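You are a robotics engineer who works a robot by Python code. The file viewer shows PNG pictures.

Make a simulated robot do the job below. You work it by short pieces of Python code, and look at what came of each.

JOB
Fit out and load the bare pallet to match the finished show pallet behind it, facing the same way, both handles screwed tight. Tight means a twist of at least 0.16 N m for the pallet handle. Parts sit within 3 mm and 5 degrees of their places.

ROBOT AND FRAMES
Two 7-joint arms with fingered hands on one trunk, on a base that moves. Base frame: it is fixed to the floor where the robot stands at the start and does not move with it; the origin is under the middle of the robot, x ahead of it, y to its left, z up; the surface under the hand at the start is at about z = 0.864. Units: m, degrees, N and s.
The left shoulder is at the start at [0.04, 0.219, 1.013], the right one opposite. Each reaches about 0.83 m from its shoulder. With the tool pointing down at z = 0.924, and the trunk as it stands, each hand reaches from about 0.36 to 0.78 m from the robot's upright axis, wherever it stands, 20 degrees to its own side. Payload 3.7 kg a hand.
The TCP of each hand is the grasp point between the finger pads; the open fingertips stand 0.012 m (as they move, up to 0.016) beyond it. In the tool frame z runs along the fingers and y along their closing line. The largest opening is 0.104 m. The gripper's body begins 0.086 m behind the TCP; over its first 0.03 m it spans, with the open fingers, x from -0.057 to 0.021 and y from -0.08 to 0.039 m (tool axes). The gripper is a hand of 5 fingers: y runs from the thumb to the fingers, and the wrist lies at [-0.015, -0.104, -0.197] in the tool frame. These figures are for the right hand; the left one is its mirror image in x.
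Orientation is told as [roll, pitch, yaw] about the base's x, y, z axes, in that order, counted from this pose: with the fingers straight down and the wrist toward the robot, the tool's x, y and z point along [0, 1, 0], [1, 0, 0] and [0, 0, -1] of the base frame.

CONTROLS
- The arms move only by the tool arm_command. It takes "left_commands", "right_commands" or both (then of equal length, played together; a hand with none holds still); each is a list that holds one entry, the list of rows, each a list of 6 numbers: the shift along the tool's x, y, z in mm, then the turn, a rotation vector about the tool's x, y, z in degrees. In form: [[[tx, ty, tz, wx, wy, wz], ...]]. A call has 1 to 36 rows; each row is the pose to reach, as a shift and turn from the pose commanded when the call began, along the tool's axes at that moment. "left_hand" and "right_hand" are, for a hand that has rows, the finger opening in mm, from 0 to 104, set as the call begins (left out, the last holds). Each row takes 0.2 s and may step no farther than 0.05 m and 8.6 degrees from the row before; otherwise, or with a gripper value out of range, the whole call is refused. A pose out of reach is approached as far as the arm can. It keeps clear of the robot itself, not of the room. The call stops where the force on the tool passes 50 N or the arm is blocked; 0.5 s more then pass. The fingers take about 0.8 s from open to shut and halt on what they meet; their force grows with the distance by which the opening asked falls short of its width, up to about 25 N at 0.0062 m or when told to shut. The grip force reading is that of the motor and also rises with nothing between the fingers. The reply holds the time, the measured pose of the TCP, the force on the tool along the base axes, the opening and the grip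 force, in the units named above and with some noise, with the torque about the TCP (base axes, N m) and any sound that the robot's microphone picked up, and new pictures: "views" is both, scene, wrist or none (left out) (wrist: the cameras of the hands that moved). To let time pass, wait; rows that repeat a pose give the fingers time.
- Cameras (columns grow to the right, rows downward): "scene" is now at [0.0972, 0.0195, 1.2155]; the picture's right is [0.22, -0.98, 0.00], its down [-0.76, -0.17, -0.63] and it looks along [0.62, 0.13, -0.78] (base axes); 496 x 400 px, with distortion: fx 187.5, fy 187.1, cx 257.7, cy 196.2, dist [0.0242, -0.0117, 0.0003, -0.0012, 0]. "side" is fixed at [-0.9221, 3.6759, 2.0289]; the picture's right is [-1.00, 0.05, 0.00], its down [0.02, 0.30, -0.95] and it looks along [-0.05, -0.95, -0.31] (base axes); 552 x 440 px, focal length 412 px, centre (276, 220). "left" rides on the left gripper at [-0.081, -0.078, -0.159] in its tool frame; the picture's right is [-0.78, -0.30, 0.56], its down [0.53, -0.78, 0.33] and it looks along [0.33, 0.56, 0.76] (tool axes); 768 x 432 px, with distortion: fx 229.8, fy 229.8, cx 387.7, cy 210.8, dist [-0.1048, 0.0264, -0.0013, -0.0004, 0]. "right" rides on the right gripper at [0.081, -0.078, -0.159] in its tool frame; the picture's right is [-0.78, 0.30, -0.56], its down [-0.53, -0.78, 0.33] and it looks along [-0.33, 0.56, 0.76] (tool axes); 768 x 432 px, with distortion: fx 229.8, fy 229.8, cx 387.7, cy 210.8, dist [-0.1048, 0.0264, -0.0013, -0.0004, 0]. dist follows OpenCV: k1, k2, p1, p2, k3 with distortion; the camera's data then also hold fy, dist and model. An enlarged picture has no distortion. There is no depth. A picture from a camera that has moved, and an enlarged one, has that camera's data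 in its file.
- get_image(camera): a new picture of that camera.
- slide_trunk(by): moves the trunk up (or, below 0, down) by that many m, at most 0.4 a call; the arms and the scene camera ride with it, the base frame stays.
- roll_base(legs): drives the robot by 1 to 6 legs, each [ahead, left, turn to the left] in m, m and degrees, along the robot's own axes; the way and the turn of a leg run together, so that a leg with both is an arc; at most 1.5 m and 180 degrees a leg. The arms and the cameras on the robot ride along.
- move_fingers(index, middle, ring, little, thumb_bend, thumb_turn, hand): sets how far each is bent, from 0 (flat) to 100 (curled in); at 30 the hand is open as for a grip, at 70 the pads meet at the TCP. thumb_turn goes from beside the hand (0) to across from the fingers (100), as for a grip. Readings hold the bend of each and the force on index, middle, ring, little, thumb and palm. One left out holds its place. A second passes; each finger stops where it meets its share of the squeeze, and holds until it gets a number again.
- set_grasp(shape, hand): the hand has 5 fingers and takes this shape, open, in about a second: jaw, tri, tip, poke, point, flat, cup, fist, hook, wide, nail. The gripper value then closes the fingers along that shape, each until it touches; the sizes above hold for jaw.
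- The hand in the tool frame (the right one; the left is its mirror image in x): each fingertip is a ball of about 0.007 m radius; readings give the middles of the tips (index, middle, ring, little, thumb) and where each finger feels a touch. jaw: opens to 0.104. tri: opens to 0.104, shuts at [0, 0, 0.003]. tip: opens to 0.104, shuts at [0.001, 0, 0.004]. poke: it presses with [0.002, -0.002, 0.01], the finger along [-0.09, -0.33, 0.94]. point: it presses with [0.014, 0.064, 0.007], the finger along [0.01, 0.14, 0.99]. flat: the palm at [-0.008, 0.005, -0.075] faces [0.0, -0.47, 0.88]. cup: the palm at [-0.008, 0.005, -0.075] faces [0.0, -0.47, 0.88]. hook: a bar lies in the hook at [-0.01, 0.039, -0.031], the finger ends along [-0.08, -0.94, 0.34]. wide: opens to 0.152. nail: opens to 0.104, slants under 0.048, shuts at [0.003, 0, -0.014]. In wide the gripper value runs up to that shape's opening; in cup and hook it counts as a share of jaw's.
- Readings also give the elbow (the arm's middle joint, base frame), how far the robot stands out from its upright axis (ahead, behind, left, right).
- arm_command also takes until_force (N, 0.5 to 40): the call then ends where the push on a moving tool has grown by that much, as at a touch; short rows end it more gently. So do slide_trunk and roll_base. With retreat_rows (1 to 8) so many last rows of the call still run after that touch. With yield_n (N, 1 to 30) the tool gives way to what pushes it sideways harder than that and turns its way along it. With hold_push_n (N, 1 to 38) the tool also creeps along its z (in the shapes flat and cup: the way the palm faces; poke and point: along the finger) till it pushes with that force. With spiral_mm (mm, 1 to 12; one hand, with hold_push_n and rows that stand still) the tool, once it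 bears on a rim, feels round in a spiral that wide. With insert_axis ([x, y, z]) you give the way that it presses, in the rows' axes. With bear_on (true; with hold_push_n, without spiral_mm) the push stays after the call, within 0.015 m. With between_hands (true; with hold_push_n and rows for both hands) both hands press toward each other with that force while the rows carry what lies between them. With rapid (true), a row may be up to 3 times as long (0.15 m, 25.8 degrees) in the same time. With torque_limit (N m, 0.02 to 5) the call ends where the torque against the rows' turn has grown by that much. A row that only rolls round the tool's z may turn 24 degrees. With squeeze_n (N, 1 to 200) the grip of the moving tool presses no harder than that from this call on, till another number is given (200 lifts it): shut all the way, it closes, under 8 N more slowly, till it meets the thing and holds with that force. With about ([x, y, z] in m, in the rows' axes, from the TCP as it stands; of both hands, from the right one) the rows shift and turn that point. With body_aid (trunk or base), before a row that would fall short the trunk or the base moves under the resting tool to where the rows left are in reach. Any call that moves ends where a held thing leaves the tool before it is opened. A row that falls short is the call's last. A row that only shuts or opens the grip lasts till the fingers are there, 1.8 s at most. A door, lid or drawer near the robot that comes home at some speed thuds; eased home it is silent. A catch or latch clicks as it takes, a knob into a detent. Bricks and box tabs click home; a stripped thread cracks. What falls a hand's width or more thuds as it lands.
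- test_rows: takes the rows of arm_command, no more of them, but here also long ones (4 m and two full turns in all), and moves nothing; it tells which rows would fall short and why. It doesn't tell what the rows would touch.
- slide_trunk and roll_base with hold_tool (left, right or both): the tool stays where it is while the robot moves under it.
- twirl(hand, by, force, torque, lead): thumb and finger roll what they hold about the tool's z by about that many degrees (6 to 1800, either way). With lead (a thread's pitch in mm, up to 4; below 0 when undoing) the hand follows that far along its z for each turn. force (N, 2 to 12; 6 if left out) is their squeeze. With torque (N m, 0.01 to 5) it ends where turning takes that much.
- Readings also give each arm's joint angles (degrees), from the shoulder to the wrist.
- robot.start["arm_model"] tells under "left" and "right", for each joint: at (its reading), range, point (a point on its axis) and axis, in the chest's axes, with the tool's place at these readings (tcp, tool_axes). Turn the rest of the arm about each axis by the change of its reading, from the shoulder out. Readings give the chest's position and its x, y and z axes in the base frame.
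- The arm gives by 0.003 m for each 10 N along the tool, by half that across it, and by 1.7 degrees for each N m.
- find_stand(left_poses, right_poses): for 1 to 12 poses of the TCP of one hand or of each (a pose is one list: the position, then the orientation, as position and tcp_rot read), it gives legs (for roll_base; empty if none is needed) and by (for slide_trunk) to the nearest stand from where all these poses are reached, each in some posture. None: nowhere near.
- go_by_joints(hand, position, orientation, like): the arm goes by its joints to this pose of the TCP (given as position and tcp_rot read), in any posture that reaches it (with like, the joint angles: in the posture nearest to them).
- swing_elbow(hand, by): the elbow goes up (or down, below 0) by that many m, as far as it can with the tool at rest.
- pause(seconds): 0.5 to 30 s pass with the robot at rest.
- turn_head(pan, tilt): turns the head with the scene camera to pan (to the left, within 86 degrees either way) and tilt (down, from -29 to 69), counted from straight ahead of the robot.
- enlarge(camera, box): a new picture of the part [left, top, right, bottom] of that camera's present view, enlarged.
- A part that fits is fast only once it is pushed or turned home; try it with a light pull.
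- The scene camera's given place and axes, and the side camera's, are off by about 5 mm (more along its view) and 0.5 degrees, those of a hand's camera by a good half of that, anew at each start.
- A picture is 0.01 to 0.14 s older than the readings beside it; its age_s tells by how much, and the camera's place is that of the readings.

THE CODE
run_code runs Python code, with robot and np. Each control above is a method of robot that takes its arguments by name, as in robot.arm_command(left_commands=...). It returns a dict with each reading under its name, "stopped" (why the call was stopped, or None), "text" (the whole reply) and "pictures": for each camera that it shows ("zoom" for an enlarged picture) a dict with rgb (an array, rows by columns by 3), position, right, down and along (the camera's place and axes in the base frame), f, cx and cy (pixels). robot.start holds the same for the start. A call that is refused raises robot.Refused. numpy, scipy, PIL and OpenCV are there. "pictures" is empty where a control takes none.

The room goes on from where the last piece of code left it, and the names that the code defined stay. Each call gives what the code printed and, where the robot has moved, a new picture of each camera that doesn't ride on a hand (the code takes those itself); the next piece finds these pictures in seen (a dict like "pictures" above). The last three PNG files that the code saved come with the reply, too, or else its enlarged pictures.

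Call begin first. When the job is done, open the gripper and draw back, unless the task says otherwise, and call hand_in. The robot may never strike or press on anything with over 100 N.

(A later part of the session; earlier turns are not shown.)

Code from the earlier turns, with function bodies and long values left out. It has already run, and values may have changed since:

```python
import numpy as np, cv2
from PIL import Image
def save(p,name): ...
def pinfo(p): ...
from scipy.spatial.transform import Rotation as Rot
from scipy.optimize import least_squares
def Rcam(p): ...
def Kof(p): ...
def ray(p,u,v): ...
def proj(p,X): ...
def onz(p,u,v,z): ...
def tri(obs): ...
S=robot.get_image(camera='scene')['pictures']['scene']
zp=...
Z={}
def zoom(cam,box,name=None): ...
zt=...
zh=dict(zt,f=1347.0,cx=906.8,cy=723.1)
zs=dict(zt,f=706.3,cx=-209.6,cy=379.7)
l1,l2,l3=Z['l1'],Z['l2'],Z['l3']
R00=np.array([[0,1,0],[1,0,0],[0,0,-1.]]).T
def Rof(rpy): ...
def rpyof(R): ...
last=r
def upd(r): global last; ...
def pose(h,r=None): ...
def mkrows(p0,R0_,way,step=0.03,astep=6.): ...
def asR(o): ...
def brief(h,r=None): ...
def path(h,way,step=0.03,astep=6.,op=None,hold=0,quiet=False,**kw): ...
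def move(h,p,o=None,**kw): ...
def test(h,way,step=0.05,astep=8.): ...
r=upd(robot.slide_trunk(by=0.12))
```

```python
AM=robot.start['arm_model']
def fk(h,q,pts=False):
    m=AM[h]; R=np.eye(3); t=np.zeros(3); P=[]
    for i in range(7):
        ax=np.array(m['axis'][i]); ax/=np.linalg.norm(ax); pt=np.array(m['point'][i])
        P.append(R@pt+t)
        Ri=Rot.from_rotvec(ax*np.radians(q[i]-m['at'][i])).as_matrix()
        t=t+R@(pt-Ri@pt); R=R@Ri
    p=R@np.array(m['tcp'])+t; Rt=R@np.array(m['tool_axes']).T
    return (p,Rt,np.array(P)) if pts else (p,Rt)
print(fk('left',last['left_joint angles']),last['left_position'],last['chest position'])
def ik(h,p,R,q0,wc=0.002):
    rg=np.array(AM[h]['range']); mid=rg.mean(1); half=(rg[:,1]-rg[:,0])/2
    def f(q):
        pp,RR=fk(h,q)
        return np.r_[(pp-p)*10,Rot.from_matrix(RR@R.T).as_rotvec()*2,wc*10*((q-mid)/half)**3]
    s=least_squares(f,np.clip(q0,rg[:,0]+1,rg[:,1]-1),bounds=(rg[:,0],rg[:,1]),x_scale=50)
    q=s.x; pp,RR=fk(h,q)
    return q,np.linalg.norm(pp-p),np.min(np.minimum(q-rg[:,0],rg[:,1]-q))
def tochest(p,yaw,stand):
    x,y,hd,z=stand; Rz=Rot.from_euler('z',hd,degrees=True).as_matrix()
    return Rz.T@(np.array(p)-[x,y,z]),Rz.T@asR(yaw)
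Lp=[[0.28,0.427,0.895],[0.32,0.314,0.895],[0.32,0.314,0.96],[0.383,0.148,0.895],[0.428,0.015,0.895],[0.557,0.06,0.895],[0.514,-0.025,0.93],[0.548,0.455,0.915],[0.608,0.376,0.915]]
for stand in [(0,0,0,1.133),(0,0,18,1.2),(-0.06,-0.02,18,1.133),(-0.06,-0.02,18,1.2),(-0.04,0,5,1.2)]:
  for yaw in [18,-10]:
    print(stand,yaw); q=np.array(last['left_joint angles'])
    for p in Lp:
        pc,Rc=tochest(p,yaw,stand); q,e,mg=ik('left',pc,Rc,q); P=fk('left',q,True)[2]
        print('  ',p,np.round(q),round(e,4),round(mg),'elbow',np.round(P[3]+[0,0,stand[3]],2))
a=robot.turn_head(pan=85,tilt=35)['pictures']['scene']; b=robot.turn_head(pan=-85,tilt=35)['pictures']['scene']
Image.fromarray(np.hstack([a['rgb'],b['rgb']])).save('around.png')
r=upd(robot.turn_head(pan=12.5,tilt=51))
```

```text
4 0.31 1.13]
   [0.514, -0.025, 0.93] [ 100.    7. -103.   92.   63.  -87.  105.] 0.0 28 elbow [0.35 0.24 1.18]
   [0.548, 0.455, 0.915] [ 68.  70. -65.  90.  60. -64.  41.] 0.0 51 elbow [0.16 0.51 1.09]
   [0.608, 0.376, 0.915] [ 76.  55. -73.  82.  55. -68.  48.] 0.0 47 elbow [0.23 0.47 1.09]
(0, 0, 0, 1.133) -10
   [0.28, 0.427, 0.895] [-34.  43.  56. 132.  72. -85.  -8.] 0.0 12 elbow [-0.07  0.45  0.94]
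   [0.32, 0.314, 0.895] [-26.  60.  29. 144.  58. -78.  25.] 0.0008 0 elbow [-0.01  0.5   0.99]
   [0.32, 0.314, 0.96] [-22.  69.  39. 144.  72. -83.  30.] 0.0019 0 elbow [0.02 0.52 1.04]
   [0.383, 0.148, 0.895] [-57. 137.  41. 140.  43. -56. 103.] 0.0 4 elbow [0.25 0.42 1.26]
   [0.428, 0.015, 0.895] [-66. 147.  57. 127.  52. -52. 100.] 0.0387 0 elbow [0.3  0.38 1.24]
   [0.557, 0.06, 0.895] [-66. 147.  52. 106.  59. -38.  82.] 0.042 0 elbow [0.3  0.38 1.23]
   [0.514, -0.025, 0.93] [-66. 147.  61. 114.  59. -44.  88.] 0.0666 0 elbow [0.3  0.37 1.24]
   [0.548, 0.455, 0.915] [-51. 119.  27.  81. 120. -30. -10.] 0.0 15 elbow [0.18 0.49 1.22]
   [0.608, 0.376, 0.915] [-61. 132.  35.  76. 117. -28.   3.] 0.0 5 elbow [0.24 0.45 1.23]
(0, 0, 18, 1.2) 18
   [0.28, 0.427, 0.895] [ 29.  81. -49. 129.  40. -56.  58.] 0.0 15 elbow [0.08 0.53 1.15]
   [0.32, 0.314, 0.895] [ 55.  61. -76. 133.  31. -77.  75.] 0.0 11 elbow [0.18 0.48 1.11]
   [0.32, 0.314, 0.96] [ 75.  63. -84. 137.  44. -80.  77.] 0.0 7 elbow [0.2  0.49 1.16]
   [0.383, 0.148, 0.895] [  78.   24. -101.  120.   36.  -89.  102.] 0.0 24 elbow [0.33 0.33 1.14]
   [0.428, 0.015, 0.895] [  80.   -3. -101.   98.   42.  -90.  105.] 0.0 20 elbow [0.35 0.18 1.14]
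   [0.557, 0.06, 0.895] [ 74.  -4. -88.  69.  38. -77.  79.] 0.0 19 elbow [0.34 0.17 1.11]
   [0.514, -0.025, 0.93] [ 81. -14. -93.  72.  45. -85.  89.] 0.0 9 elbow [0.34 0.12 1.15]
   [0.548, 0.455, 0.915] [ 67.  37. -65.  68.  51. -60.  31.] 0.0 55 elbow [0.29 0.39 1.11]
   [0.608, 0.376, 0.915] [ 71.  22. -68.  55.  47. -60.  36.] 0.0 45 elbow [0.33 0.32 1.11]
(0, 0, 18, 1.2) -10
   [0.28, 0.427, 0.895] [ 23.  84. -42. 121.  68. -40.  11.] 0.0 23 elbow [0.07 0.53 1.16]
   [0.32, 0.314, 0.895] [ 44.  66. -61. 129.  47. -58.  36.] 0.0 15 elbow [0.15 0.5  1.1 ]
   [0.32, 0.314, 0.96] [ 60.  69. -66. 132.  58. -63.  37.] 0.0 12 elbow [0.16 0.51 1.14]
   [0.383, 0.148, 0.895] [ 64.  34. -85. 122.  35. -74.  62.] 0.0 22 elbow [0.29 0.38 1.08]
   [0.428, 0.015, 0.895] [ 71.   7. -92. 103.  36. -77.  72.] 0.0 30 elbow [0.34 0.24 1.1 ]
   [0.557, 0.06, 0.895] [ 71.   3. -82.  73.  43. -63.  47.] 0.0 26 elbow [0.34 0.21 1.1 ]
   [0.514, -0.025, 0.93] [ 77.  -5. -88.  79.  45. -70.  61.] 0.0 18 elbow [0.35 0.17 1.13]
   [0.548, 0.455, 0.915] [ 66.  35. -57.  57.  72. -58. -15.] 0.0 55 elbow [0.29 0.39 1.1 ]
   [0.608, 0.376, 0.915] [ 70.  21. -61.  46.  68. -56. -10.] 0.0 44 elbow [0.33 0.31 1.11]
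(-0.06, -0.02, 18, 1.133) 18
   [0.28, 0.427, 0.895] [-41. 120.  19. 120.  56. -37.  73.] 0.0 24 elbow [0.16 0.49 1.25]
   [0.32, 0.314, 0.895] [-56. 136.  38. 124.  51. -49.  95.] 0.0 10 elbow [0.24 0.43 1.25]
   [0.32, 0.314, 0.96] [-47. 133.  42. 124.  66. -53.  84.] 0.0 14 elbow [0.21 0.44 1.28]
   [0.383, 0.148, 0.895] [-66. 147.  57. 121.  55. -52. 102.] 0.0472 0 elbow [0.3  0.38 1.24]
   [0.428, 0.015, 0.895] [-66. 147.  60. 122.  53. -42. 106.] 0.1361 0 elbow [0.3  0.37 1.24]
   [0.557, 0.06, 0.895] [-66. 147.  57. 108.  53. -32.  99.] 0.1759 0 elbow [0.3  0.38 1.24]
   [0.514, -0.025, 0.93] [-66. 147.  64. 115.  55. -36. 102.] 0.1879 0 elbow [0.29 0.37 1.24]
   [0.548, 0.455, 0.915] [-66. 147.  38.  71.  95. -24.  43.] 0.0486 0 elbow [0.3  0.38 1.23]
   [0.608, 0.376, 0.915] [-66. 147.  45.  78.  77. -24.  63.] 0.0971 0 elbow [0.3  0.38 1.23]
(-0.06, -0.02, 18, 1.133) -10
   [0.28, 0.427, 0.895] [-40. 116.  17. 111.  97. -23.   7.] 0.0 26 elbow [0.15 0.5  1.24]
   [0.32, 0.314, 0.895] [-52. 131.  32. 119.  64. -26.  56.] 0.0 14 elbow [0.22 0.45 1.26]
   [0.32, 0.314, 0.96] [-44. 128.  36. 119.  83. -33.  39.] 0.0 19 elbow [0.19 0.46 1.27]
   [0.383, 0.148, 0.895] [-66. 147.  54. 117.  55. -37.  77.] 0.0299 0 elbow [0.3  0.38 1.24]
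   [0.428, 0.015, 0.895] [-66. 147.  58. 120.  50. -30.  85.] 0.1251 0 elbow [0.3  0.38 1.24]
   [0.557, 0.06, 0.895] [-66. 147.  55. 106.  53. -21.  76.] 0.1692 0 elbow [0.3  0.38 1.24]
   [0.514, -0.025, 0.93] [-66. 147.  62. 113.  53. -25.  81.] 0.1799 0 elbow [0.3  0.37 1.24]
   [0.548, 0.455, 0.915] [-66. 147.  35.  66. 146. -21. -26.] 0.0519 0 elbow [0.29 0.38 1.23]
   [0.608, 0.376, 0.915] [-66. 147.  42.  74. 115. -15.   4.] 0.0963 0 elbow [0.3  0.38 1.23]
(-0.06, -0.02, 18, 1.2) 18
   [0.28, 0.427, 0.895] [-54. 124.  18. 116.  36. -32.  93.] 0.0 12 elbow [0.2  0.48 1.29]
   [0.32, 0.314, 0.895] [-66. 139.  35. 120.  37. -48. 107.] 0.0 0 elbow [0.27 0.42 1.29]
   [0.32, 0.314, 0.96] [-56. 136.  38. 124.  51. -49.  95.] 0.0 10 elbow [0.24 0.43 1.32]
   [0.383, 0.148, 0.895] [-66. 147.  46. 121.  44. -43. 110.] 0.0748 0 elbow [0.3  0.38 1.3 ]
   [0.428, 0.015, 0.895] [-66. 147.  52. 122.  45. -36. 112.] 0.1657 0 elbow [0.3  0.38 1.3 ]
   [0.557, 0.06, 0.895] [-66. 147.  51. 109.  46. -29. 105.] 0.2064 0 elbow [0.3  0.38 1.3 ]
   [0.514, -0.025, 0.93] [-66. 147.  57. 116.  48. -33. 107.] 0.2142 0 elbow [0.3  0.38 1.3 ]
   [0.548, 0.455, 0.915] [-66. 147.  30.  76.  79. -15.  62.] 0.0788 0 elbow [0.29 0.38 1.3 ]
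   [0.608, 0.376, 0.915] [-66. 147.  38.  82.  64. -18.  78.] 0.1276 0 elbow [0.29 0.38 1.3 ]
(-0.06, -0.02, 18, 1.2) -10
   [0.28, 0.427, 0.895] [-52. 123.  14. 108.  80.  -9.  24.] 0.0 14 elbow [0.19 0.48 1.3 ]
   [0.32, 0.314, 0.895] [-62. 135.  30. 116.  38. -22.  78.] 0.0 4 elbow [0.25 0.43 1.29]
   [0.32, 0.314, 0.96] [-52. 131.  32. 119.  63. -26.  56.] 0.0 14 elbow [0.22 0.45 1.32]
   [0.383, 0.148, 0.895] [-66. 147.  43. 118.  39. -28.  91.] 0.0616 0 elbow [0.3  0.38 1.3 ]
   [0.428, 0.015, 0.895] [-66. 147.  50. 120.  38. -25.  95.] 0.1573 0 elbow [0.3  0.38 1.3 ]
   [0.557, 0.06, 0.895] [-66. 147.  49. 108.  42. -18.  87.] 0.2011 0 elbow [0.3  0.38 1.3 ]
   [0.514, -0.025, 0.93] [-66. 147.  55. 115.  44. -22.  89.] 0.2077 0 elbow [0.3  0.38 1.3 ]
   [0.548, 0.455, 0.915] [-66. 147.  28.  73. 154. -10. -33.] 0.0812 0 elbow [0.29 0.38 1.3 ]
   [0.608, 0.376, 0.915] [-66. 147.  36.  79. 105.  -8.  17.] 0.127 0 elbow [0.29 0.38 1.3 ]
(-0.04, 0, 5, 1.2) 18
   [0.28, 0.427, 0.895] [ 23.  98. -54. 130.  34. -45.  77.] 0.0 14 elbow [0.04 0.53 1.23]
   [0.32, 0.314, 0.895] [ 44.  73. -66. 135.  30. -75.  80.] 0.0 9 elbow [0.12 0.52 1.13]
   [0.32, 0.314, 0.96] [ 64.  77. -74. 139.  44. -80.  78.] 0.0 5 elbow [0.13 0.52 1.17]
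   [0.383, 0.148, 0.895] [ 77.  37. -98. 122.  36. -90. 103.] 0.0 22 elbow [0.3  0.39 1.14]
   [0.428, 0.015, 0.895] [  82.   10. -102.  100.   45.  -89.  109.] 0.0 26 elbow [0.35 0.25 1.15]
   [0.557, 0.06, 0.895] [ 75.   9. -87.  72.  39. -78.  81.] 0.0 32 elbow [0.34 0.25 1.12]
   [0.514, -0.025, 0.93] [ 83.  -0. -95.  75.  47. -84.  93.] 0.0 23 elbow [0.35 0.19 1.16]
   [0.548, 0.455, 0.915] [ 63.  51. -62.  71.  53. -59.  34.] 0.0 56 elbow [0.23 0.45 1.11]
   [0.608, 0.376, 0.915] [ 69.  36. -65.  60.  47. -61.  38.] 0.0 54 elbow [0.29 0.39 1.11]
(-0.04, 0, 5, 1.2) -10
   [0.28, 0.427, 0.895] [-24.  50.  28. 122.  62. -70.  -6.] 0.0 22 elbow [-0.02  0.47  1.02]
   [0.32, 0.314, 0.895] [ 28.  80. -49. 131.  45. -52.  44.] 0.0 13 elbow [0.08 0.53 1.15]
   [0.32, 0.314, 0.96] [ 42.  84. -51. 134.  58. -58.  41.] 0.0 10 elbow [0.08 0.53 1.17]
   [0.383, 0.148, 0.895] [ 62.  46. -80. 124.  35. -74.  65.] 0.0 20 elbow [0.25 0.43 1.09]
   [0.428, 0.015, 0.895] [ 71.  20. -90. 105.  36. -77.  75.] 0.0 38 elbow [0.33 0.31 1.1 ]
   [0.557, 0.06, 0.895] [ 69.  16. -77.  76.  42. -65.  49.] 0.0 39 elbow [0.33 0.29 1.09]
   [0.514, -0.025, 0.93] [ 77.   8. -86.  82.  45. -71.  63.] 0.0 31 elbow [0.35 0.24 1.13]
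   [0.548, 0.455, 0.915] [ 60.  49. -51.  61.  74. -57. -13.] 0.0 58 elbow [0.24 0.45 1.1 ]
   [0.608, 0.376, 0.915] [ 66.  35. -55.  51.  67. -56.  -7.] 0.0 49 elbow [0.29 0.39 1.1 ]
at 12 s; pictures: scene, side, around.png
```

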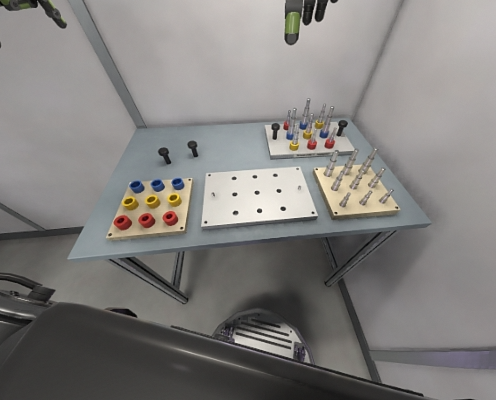

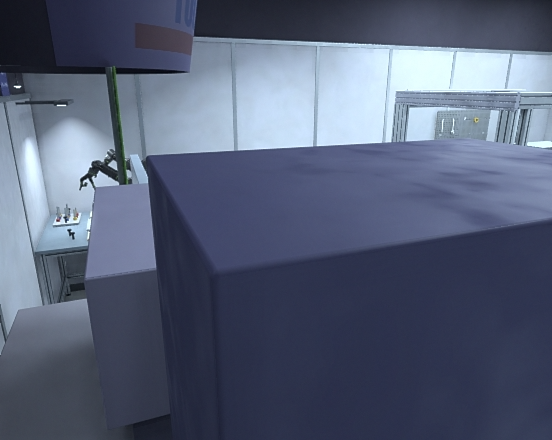

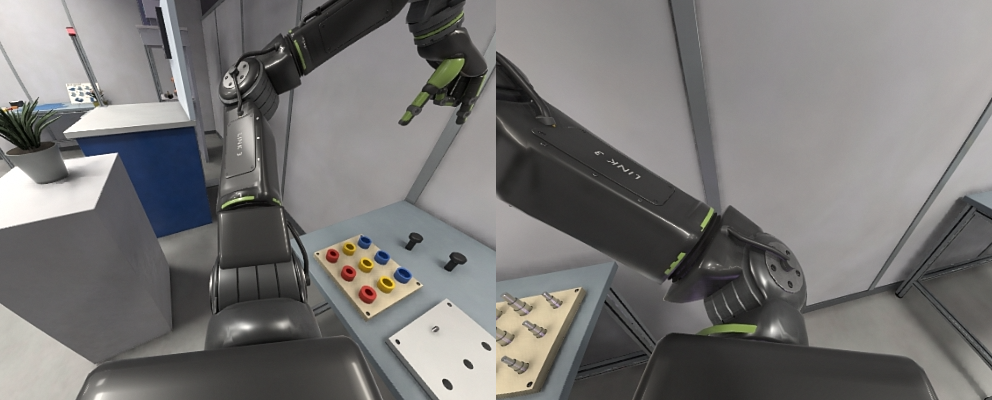

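```python
r=upd(robot.roll_base(legs=[[-0.06,0,0]])); print(r['stopped'],r['robot x, y, heading'])
r=upd(robot.slide_trunk(by=0.06)); print(r['chest position'],r['left_position'],r['right_position'])
print(test('right',[([0.36,-0.22,1.33],0)]))
move('right',[0.36,-0.22,1.33],0,step=0.025); print(last['right_elbow'],last['right_joint angles'],last['stands out'])
r=upd(robot.go_by_joints(hand='left',position=[0.40,0.38,1.12],orientation=[0,0,0],like=[65,55,-65,110,60,-75,45]))
print(r['text'])
```

```text
None [-0.0603, 0.0006, -0.0]
[-0.0593, 0.0021, 1.1921] [0.3409, 0.4481, 1.3197] [0.3649, 0.0434, 1.337]
every row is in reach
right fingertips at the last pose, as now bent (base frame): [[0.416, -0.217, 1.328], [0.417, -0.234, 1.327], [0.417, -0.251, 1.331], [0.415, -0.266, 1.35], [0.299, -0.223, 1.328]]
right t 17.9 p [0.3578, -0.2231, 1.3306] [-0.2, 0.1, 0.0] F [0.1, -0.1, 0.8] T [0.0, 0.04, 0.0] op 0.1038 g 0.0 stop: None
[0.1413, -0.4428, 1.3501] [133.0, 48.4, -78.9, 97.5, -83.8, 104.9, -129.7] [0.494, 0.323, 0.559, 0.514]
clock: 21.4
left_position: [0.4002, 0.3816, 1.119]
left_tcp_rot: [0.2, 0.2, 0.1]
left_force: [-0.2, 0.9, -0.9]
left_ft_torque: [0.02, 0.01, -0.02]
left_opening: 0.102
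left_gripper_force: 0.0
left_shape: tip
left_bend: [31.0, 93.0, 95.0, 96.0, 30.0, 97.0]
left_finger forces: [0.0, 0.0, 0.0, 0.1, 0.0, 0.0]
left_fingertips: [[0.0003, 0.0567, 0.0031], [0.0095, -0.0039, -0.0468], [0.025, -0.0068, -0.055], [0.0364, -0.0079, -0.0613], [0.0007, -0.0602, 0.0027]]
left_joint angles: [69.3, 75.6, -41.4, 110.9, 75.6, -87.0, 30.0]
left_elbow: [0.0739, 0.5233, 1.1791]
right_position: [0.358, -0.2229, 1.3307]
right_tcp_rot: [-0.2, 0.1, 0.0]
right_force: [0.4, 0.3, -0.2]
right_ft_torque: [-0.02, -0.02, 0.05]
right_opening: 0.1038
right_gripper_force: 0.0
right_shape: jaw
right_bend: [30.0, 30.0, 30.0, 30.0, 30.0, 97.0]
right_finger forces: [0.0, 0.0, 0.0, 0.0, 0.0, 0.0]
right_fingertips: [[0.0059, 0.0581, 0.0039], [-0.0114, 0.0581, 0.0038], [-0.0287, 0.0589, -0.001], [-0.0433, 0.0578, -0.0195], [0.0001, -0.0594, 0.0017]]
right_joint angles: [133.2, 48.8, -79.6, 98.2, -83.6, 104.3, -129.4]
right_elbow: [0.1412, -0.4437, 1.3503]
trunk travel left (down, up): [-0.43, 0.041]
robot x, y, heading: [-0.0599, 0.0006, -0.0]
stands out: [0.526, 0.32, 0.595, 0.515]
chest position: [-0.0584, 0.0014, 1.1955]
chest axes: [[1.0, -0.0002, -0.0015], [0.0002, 1.0, -0.0007], [0.0015, 0.0007, 1.0]]
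head pan, tilt: [12.4, 51.0]
at 21 s; pictures: scene, side
```

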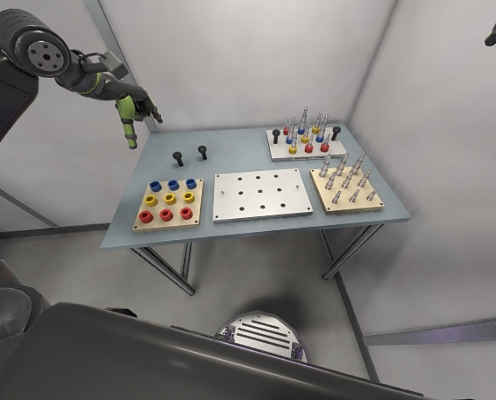

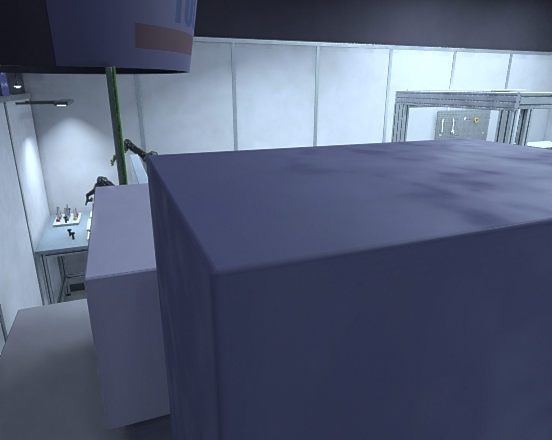

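```python
import time
V=[]
def shot(h):
    r=robot.get_image(camera=h); p=r['pictures'][h]; upd(r)
    p['tcp']=pose(h); p['h']=h
    return p
t=time.time()
r=robot.get_image(camera='left'); print(r.keys(),time.time()-t); print(r['pictures']['left']['position'])
print(test('left',[([0.45,0.2,1.0],0),([0.47,0.12,0.98],0),([0.5,0.1,0.98],-25),([0.45,0.15,0.98],25)]))
move('left',[0.45,0.2,1.0],0,hold=1); V.append(shot('left'))
move('left',[0.49,0.10,0.98],0,hold=1); V.append(shot('left'))
Image.fromarray(np.vstack([v['rgb'] for v in V])).save('v.png'); print(time.time()-t)
```

```text
dict_keys(['stopped', 'text', 'taken', 'pictures']) 1.6491425037384033
[0.3218 0.2976 1.2796]
every row is in reach
left fingertips at the last pose, as now bent (base frame): [[0.502, 0.172, 0.979], [0.442, 0.154, 1.029], [0.433, 0.168, 1.037], [0.427, 0.177, 1.044], [0.395, 0.123, 0.98]]
left t 23.7 p [0.4488, 0.1974, 1.0022] [-0.2, -0.3, 0.1] F [0.5, 0.5, -0.4] T [0.0, -0.01, 0.01] op 0.102 g 0.0 stop: None
left t 25.6 p [0.492, 0.0995, 0.9802] [-0.1, 0.1, -0.3] F [0.7, -0.4, 0.0] T [0.0, -0.02, 0.01] op 0.102 g 0.1 stop: None
11.949544668197632
at 26 s; pictures: scene, side, v.png
```

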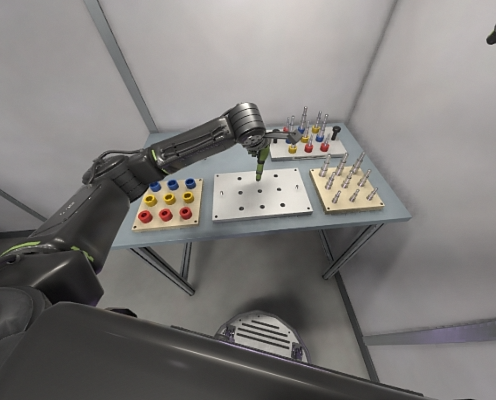

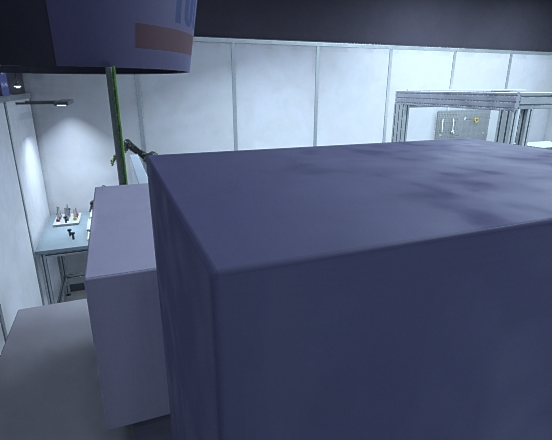

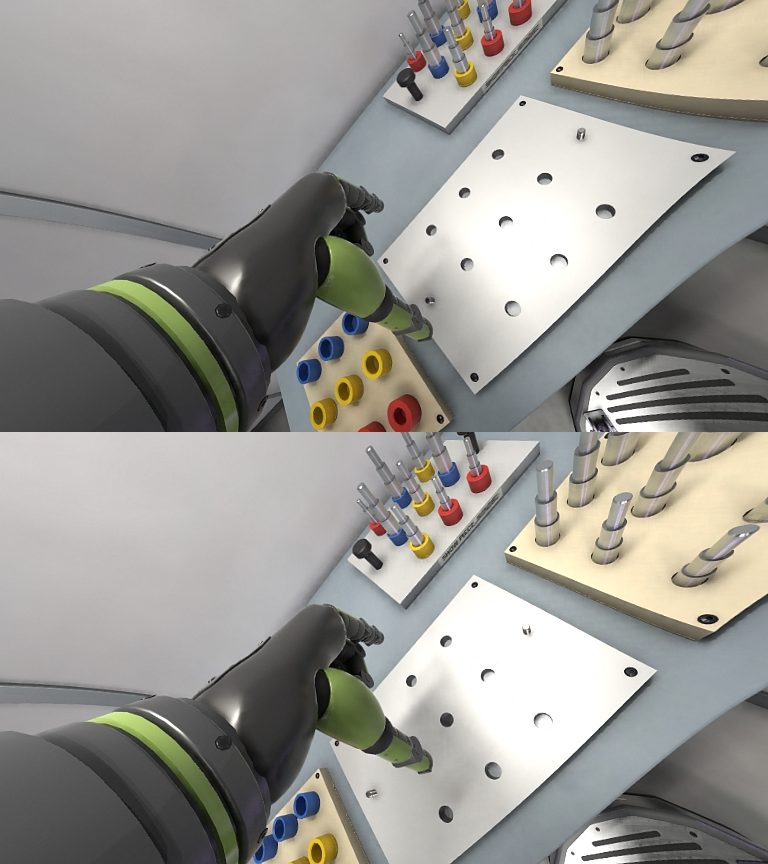

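```python
for p,o in [([0.47,0.14,1.0],[0,0,-35]),([0.45,0.17,1.0],[0,0,25]),([0.42,0.24,1.0],[-15,10,0]),([0.47,0.24,1.03],[12,-12,-10]),([0.42,0.33,0.99],0),([0.40,0.43,0.99],0),([0.46,0.47,0.99],-30),([0.57,0.47,0.99],0)]:
    tt=test('left',[(p,o)])
    if not tt.startswith('every'): print(p,o,tt); continue
    move('left',p,o,hold=2); V.append(shot('left'))
Image.fromarray(np.vstack([np.hstack([V[i]['rgb'],V[i+1]['rgb']]) for i in range(2,len(V)-1,2)])).save('v.png')
print(last['left_joint angles'])
```

```text
left t 27.5 p [0.4675, 0.1411, 1.0001] [0.2, 0.2, -34.9] F [0.7, -0.3, -0.4] T [0.01, 0.0, 0.0] op 0.102 g 0.0 stop: None
left t 29.9 p [0.4522, 0.1693, 0.9994] [-0.5, 0.3, 25.1] F [-0.3, 0.4, 0.8] T [0.02, -0.02, -0.01] op 0.102 g 0.0 stop: None
left t 32.1 p [0.4186, 0.2404, 0.9989] [-14.5, 10.0, -0.1] F [-0.8, 0.2, 0.4] T [-0.03, 0.01, 0.0] op 0.102 g 0.0 stop: None
left t 33.8 p [0.4695, 0.2393, 1.0331] [11.8, -12.2, -10.2] F [0.4, -0.9, -0.5] T [-0.04, 0.0, -0.03] op 0.102 g 0.2 stop: None
left t 35.3 p [0.4202, 0.3315, 0.9883] [-0.1, 0.3, 0.3] F [1.0, 0.3, -0.1] T [0.02, 0.0, -0.01] op 0.102 g 0.1 stop: None
left t 37.4 p [0.3998, 0.4295, 0.9897] [0.4, -0.2, 0.3] F [-0.4, 0.1, -0.3] T [-0.03, 0.03, 0.03] op 0.102 g 0.0 stop: None
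left t 39.3 p [0.461, 0.4705, 0.9912] [-0.1, 0.0, -30.6] F [-0.1, -1.1, 0.3] T [-0.01, 0.02, 0.0] op 0.102 g 0.1 stop: None
left t 41.3 p [0.5715, 0.4687, 0.9897] [0.0, -0.3, 0.3] F [-0.7, -0.4, -0.5] T [-0.03, 0.0, -0.03] op 0.102 g 0.0 stop: None
[70.8, 53.7, -53.6, 59.6, 69.2, -64.2, 0.5]
at 41 s; pictures: scene, side, v.png
```

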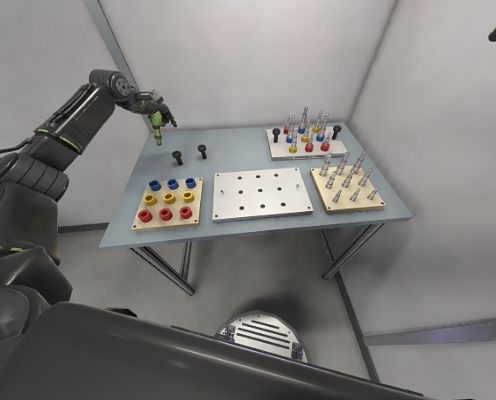

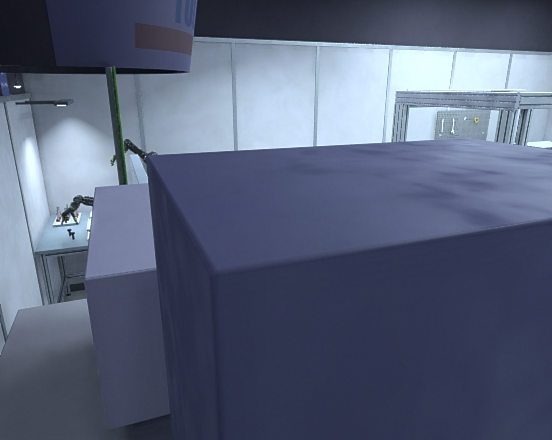

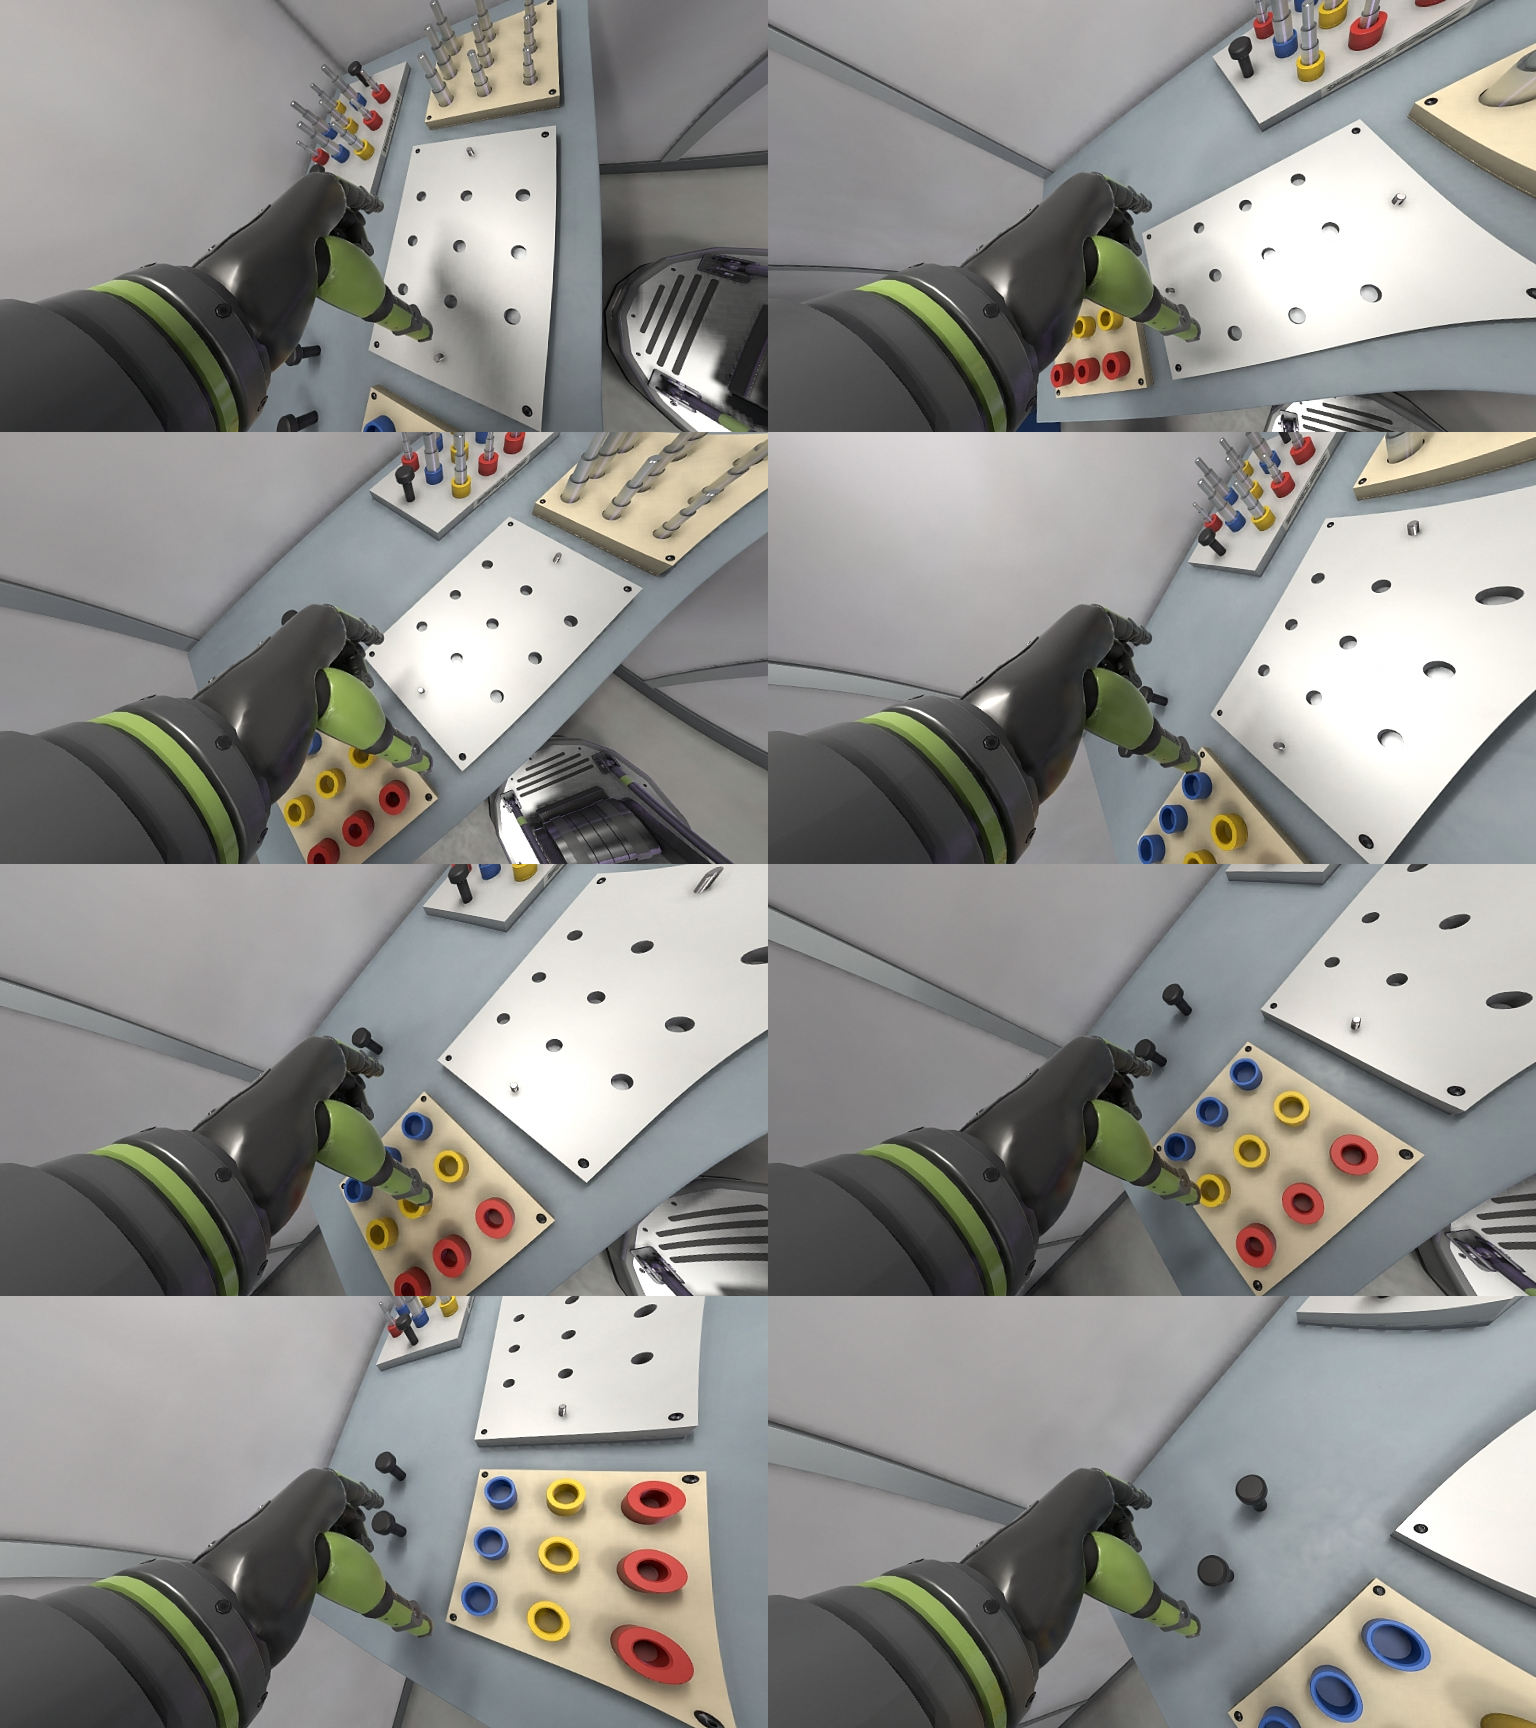

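```python
from scipy import ndimage as ndi, signal, optimize
def rect(p,c,z,half=0.02,res=0.0002):
    n=int(round(half/res)); g=np.arange(-n,n+1)*res
    X=np.stack([c[0]-g[:,None]+0*g[None,:],c[1]-g[None,:]+0*g[:,None],np.full((2*n+1,2*n+1),z)],-1)  # up=+x, left=+y
    uv=proj(p,X.reshape(-1,3)).reshape(2*n+1,2*n+1,2).astype(np.float32)
    H,W=p['rgb'].shape[:2]
    ok=(uv[...,0]>0)&(uv[...,0]<W-1)&(uv[...,1]>0)&(uv[...,1]<H-1)
    return cv2.remap(p['rgb'],uv[...,0],uv[...,1],cv2.INTER_CUBIC),ok
def circ(p,c,z,rad,search=0.006,sign=1,chan=None,res=0.0002,fixr=False,cap=None):
    half=rad*1.2+search+0.002
    im,ok=rect(p,c,z,half,res); n=(im.shape[0]-1)//2
    g=im.astype(float).mean(2) if chan is None else chan(im.astype(float))
    g=ndi.gaussian_filter(g,1.5); gy,gx=np.gradient(g)
    th=np.linspace(0,2*np.pi,90,endpoint=False); cs,sn=np.cos(th),np.sin(th)
    def prof(a,b,r_):
        yy=n+b+r_*sn; xx=n+a+r_*cs
        d=ndi.map_coordinates(gx,[yy,xx],order=1)*cs+ndi.map_coordinates(gy,[yy,xx],order=1)*sn
        return np.abs(d) if sign==0 else sign*d
    def sc(a,b,r_): 
        d=prof(a,b,r_); return np.mean(np.sign(d)*np.sqrt(np.abs(d)))
    s=int(search/res); r0=rad/res
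    best=max(((sc(a,b,r0),a,b) for a in range(-s,s+1,3) for b in range(-s,s+1,3)))
    if fixr: o=optimize.minimize(lambda x:-sc(x[0],x[1],r0),best[1:],method='Nelder-Mead',options=dict(initial_simplex=np.array(best[1:])+np.array([[0,0],[1.5,0],[0,1.5]]))); x=np.r_[o.x,r0]
    else: 
        x0=np.array([best[1],best[2],r0]); o=optimize.minimize(lambda x:-sc(*x),x0,method='Nelder-Mead',options=dict(initial_simplex=x0+np.vstack([np.zeros(3),1.5*np.eye(3)]))); x=o.x
    C=np.array([c[0]-x[1]*res,c[1]-x[0]*res,z])
    vis=im.copy(); cv2.circle(vis,(int((n+x[0])*16),int((n+x[1])*16)),int(x[2]*16),(0,255,0),1,cv2.LINE_AA,4)
    inside=ok[np.clip((n+x[1]+x[2]*sn).astype(int),0,2*n),np.clip((n+x[0]+x[2]*cs).astype(int),0,2*n)].all()
    return dict(C=C,r=x[2]*res,score=-o.fun,vis=vis,uv=proj(p,C)[0],inside=inside,frac=np.mean(prof(*x)>0.3))
def sheet(ims,ncol,sz=110,name='sheet.png'):
    ims=[cv2.resize(i,(sz,sz),interpolation=cv2.INTER_AREA) for i in ims]
    while len(ims)%ncol: ims.append(np.zeros((sz,sz,3),np.uint8))
    Image.fromarray(np.vstack([np.hstack(ims[i:i+ncol]) for i in range(0,len(ims),ncol)])).save(name)
ang=np.radians(18.7); ex=np.array([np.cos(ang),np.sin(ang),0]); ey=np.array([-np.sin(ang),np.cos(ang),0])
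PC=np.array([0.4704,0.1048,0.8785])
F={}
for i in (-1,0,1):
    for j in (-1,0,1): F[f'h{i}{j}']=(PC+0.069*i*ex+0.070*j*ey,0.0085)
for i in (-1,1):
    for j in (-1,1): F[f's{i}{j}']=(PC+0.0915*i*ex+0.152*j*ey+[0,0,0.001],0.0045)
F['tFL']=(np.array([0.2453,0.4474,0.879]),0.0045);F['tFR']=(np.array([0.304,0.2776,0.879]),0.0045);F['tBR']=(np.array([0.4742,0.3347,0.879]),0.0045)
D={};ims=[]
for k,v in enumerate(V):
    for n,(c,rad) in F.items():
        uv=proj(v,c)[0]; inview=(5<uv[0]<763)and(5<uv[1]<427) and np.dot(c-v['position'],v['along'])/np.linalg.norm(c-v['position'])>0.4
        if not inview: ims.append(np.zeros((10,10,3),np.uint8)); continue
        d=circ(v,c,c[2],rad,search=0.008); D[k,n]=d; ims.append(d['vis'])
sheet(ims,len(F),90)
print(np.round([d['r']*1000 for (k,n),d in D.items() if k==0],2))
```

```text
[7.96 8.04 8.06 7.96 7.88 7.97 7.93 7.83 7.9  4.31 4.33 4.27 4.31 4.23 4.59]
at 41 s; pictures: sheet.png
```

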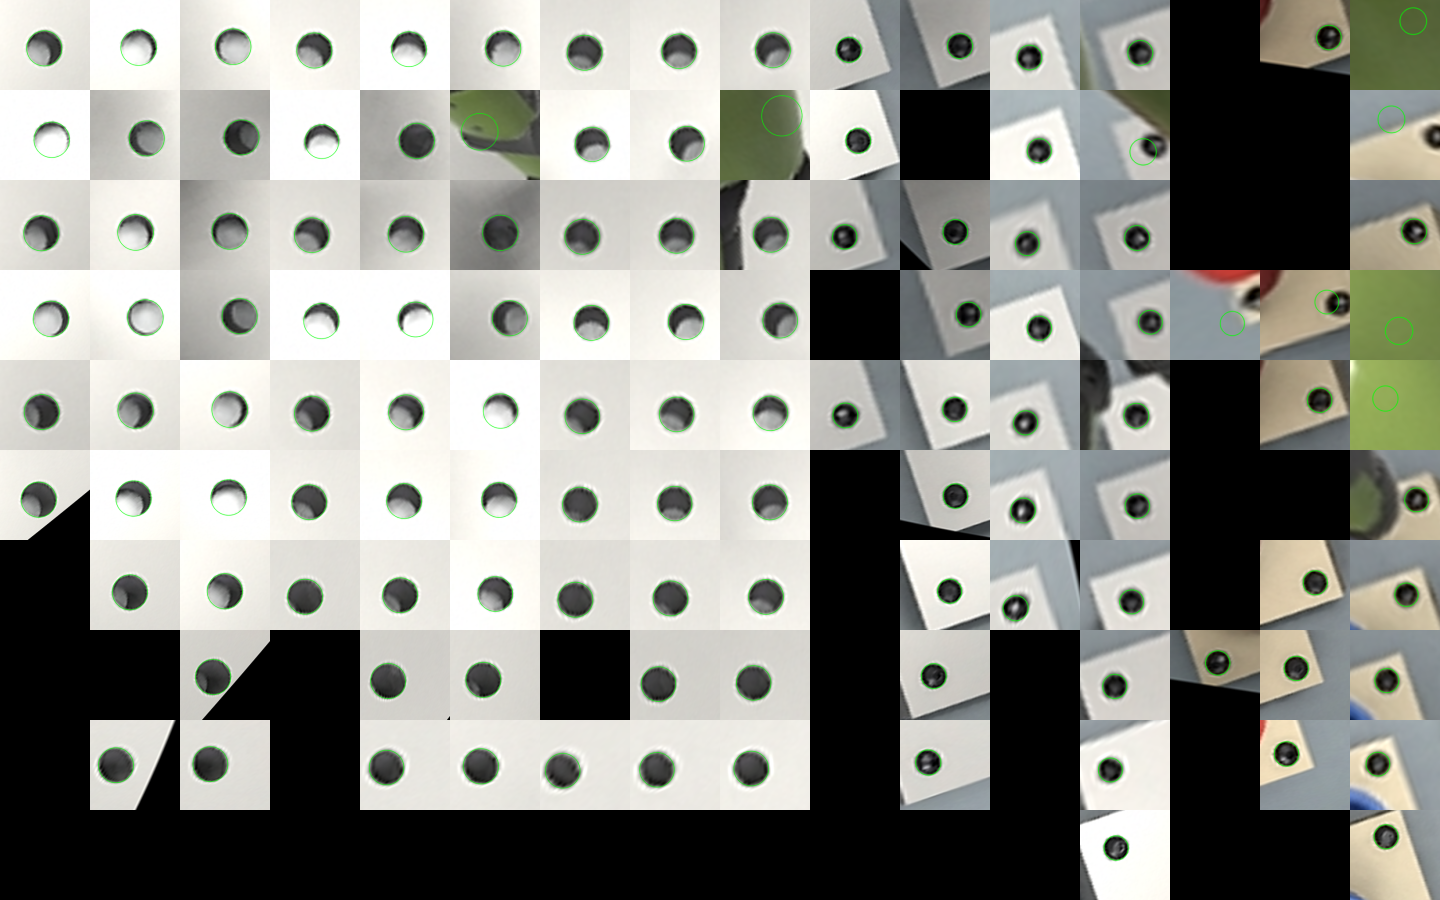

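```python
bad={(0,'tBR'),(1,'h01'),(1,'h11'),(1,'s11'),(1,'tBR'),(3,'tFL'),(3,'tFR'),(3,'tBR'),(4,'tBR')}
OB=[(k,n,d['uv']) for (k,n),d in D.items() if (k,n) not in bad and d['inside'] and n!='tFL']
def orth(R):
    U,_,Vt=np.linalg.svd(R); return U@Vt
def corr(p,m,e=None):
    q=dict(p); R=orth(Rcam(p)); pos=np.array(p['position'])+R@m[:3]; R=R@Rot.from_rotvec(m[3:6]).as_matrix()
    if e is not None: pos=pos+e[:3]; R=Rot.from_rotvec(e[3:]).as_matrix()@R
    q['position']=pos; q['right'],q['down'],q['along']=R.T; return q
def BA(V,OB,X0,m0=np.zeros(6),fixed={},sp=0.0003,sr=0.0007):
    names=sorted({n for _,n,_ in OB if n not in fixed}); nv=len(V)
    def unpack(x): return x[:6],x[6:6+6*nv].reshape(nv,6),{**fixed,**dict(zip(names,x[6+6*nv:].reshape(-1,3)))}
    by={k:[(n,uv) for kk,n,uv in OB if kk==k] for k in range(nv)}
    def f(x):
        m,E,X=unpack(x); out=[]
        for k in range(nv):
            if by[k]: out.append((proj(corr(V[k],m,E[k]),[X[n] for n,_ in by[k]])-np.array([uv for _,uv in by[k]])).ravel()/0.25)
        return np.concatenate(out+[(E[:,:3]/sp).ravel(),(E[:,3:]/sr).ravel(),m[:3]/0.004,m[3:]/0.008])
    x0=np.r_[m0,np.zeros(6*nv),np.concatenate([X0[n] for n in names])]
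    s=least_squares(f,x0,loss='soft_l1',x_scale=0.001); m,E,X=unpack(s.x)
    print('rms px',0.25*np.sqrt(np.mean(s.fun[:2*len(OB)]**2)),'mount',m[:3]*1000,np.degrees(m[3:]))
    cov=np.linalg.inv(s.jac.T@s.jac); print('sd mount',np.sqrt(np.diag(cov))[:3]*1000)
    print(np.c_[E[:,:3]*1000,np.degrees(E[:,3:])].round(2))
    return m,E,X
mL,E,X=BA(V,OB,{n:F[n][0] for n in F})
for n in X: print(n,X[n])
```

```text
rms px 0.07019426829600525 mount [-4.1854 -1.626  -2.0719] [0.3776 0.2555 0.2491]
sd mount [0.9452 0.7886 0.9749]
[[-0.72 -0.07 -0.3  -0.01  0.04 -0.04]
 [-0.11 -0.02  0.12  0.    0.01 -0.03]
 [ 0.53 -0.08 -0.31 -0.02 -0.02  0.02]
 [ 0.3   0.23 -0.11  0.02 -0.01  0.02]
 [-0.2   0.19  0.2   0.02  0.01  0.02]
 [ 0.09 -0.33  0.37 -0.02 -0.01  0.  ]
 [ 0.84  0.75  0.2   0.03 -0.07  0.  ]
 [-0.32 -0.55  0.06 -0.03  0.01 -0.06]
 [-0.09  0.38 -0.48  0.1   0.02  0.  ]
 [ 0.02 -0.28  0.04 -0.02 -0.   -0.  ]]
h-1-1 [0.4273 0.0139 0.8743]
h-10 [0.4053 0.0804 0.8741]
h-11 [0.3832 0.1469 0.8739]
h0-1 [0.4939 0.036  0.8744]
h00 [0.4719 0.1025 0.8742]
h01 [0.4499 0.169  0.874 ]
h1-1 [0.5605 0.0581 0.8744]
h10 [0.5385 0.1246 0.8742]
h11 [0.5164 0.1911 0.8739]
s-1-1 [ 0.4317 -0.072   0.8753]
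s-11 [0.3351 0.2185 0.8742]
s1-1 [ 0.6084 -0.0135  0.8751]
s11 [0.5122 0.2773 0.874 ]
tBR [0.4812 0.3356 0.8699]
tFR [0.306  0.2775 0.87  ]
at 41 s; pictures: none, as the robot has not moved
```

```python
VC=[corr(v,mL,E[k]) for k,v in enumerate(V)]
HOLE={(i,j):X[f'h{i}{j}'].copy() for i in (-1,0,1) for j in (-1,0,1)}
ang=np.radians(18.35); ex=np.array([np.cos(ang),np.sin(ang),0]); ey=np.array([-np.sin(ang),np.cos(ang),0])
S0={'RL':[0.2803,0.4273],'RM':[0.2998,0.371],'RR':[0.3197,0.3139],'YL':[0.3392,0.4468],'YM':[0.3598,0.3904],'YR':[0.3796,0.3338],'BL':[0.3984,0.4654],'BM':[0.4192,0.41],'BR':[0.4394,0.3536]}
ims=[]
for k in (6,7,8):
    for z in (0.892,):
        im,ok=rect(VC[k],[0.362,0.39],z,0.11,0.0004); ims.append(im)
sheet(ims,3,551)
```

```text
at 41 s; pictures: sheet.png
```

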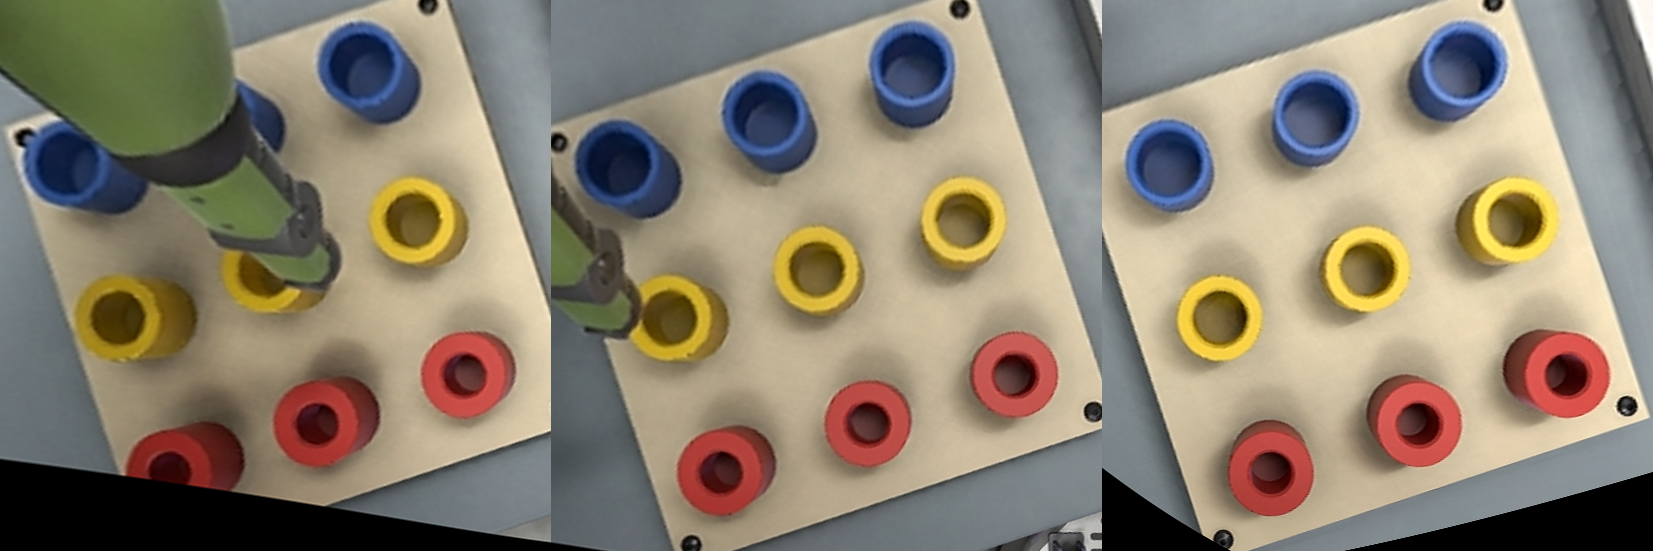

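```python
def px2(u,v): return np.array([0.362+(275-v)*0.0004,0.39+(275-u)*0.0004])
S1={'RL':px2(170,472),'RM':px2(317,423),'RR':px2(464,374),'YL':px2(118,318),'YM':px2(265,269),'YR':px2(411,220),'BL':px2(66,163),'BM':px2(213,114),'BR':px2(359,66)}
chans={'R':lambda im:im[...,0]*1.0-0.5*im[...,1],'Y':lambda im:im[...,1]-0.8*im[...,2],'B':lambda im:im[...,2]-0.5*im[...,0]}
SOCK={};ims=[]
for n,c in S1.items():
    obs=[];rs=[]
    for k in (6,7,8):
        if (k,n) in [(6,'BM'),(6,'YM'),(6,'RL'),(7,'YL')]: ims.append(np.zeros((9,9,3),np.uint8));continue
        d=circ(VC[k],c,0.8925,0.0168,search=0.0015,sign=-1,chan=chans[n[0]]); ims.append(d['vis']); obs.append((VC[k],*d['uv'])); rs.append(d['r'])
    SOCK[n],e=tri(obs); print(n,SOCK[n],np.array(e),np.round(np.array(rs)*1000,1))
sheet(ims,9,150)
ims=[rect(VC[k],[0.58,0.415],0.918,0.07,0.0003)[0] for k in (7,8,9)]; sheet(ims,3,467,'h.png')
```

```text
RL [0.2826 0.4327 0.8908] [0.2 0.2] [16.3 16.6]
RM [0.3022 0.3733 0.8914] [0.2 0.3 0.2] [16.4 16.9 16.5]
RR [0.3221 0.3145 0.8917] [0.1 0.2 0.1] [16.3 16.4 16.4]
YL [0.3448 0.4531 0.8921] [0.1 0.1] [16.8 16.8]
YM [0.3645 0.394  0.8923] [0. 0.] [16.9 16.9]
YR [0.3841 0.335  0.8927] [0.1 0.1 0.1] [16.9 16.8 16.9]
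BL [0.4076 0.4737 0.8905] [1.1 0.6 0.5] [17.  16.  16.3]
BM [0.4265 0.4145 0.8913] [0.1 0.1] [16.1 16.2]
BR [0.4461 0.3555 0.8916] [0.2 0.1 0.2] [16.1 16.2 16.2]
at 41 s; pictures: sheet.png, h.png
```

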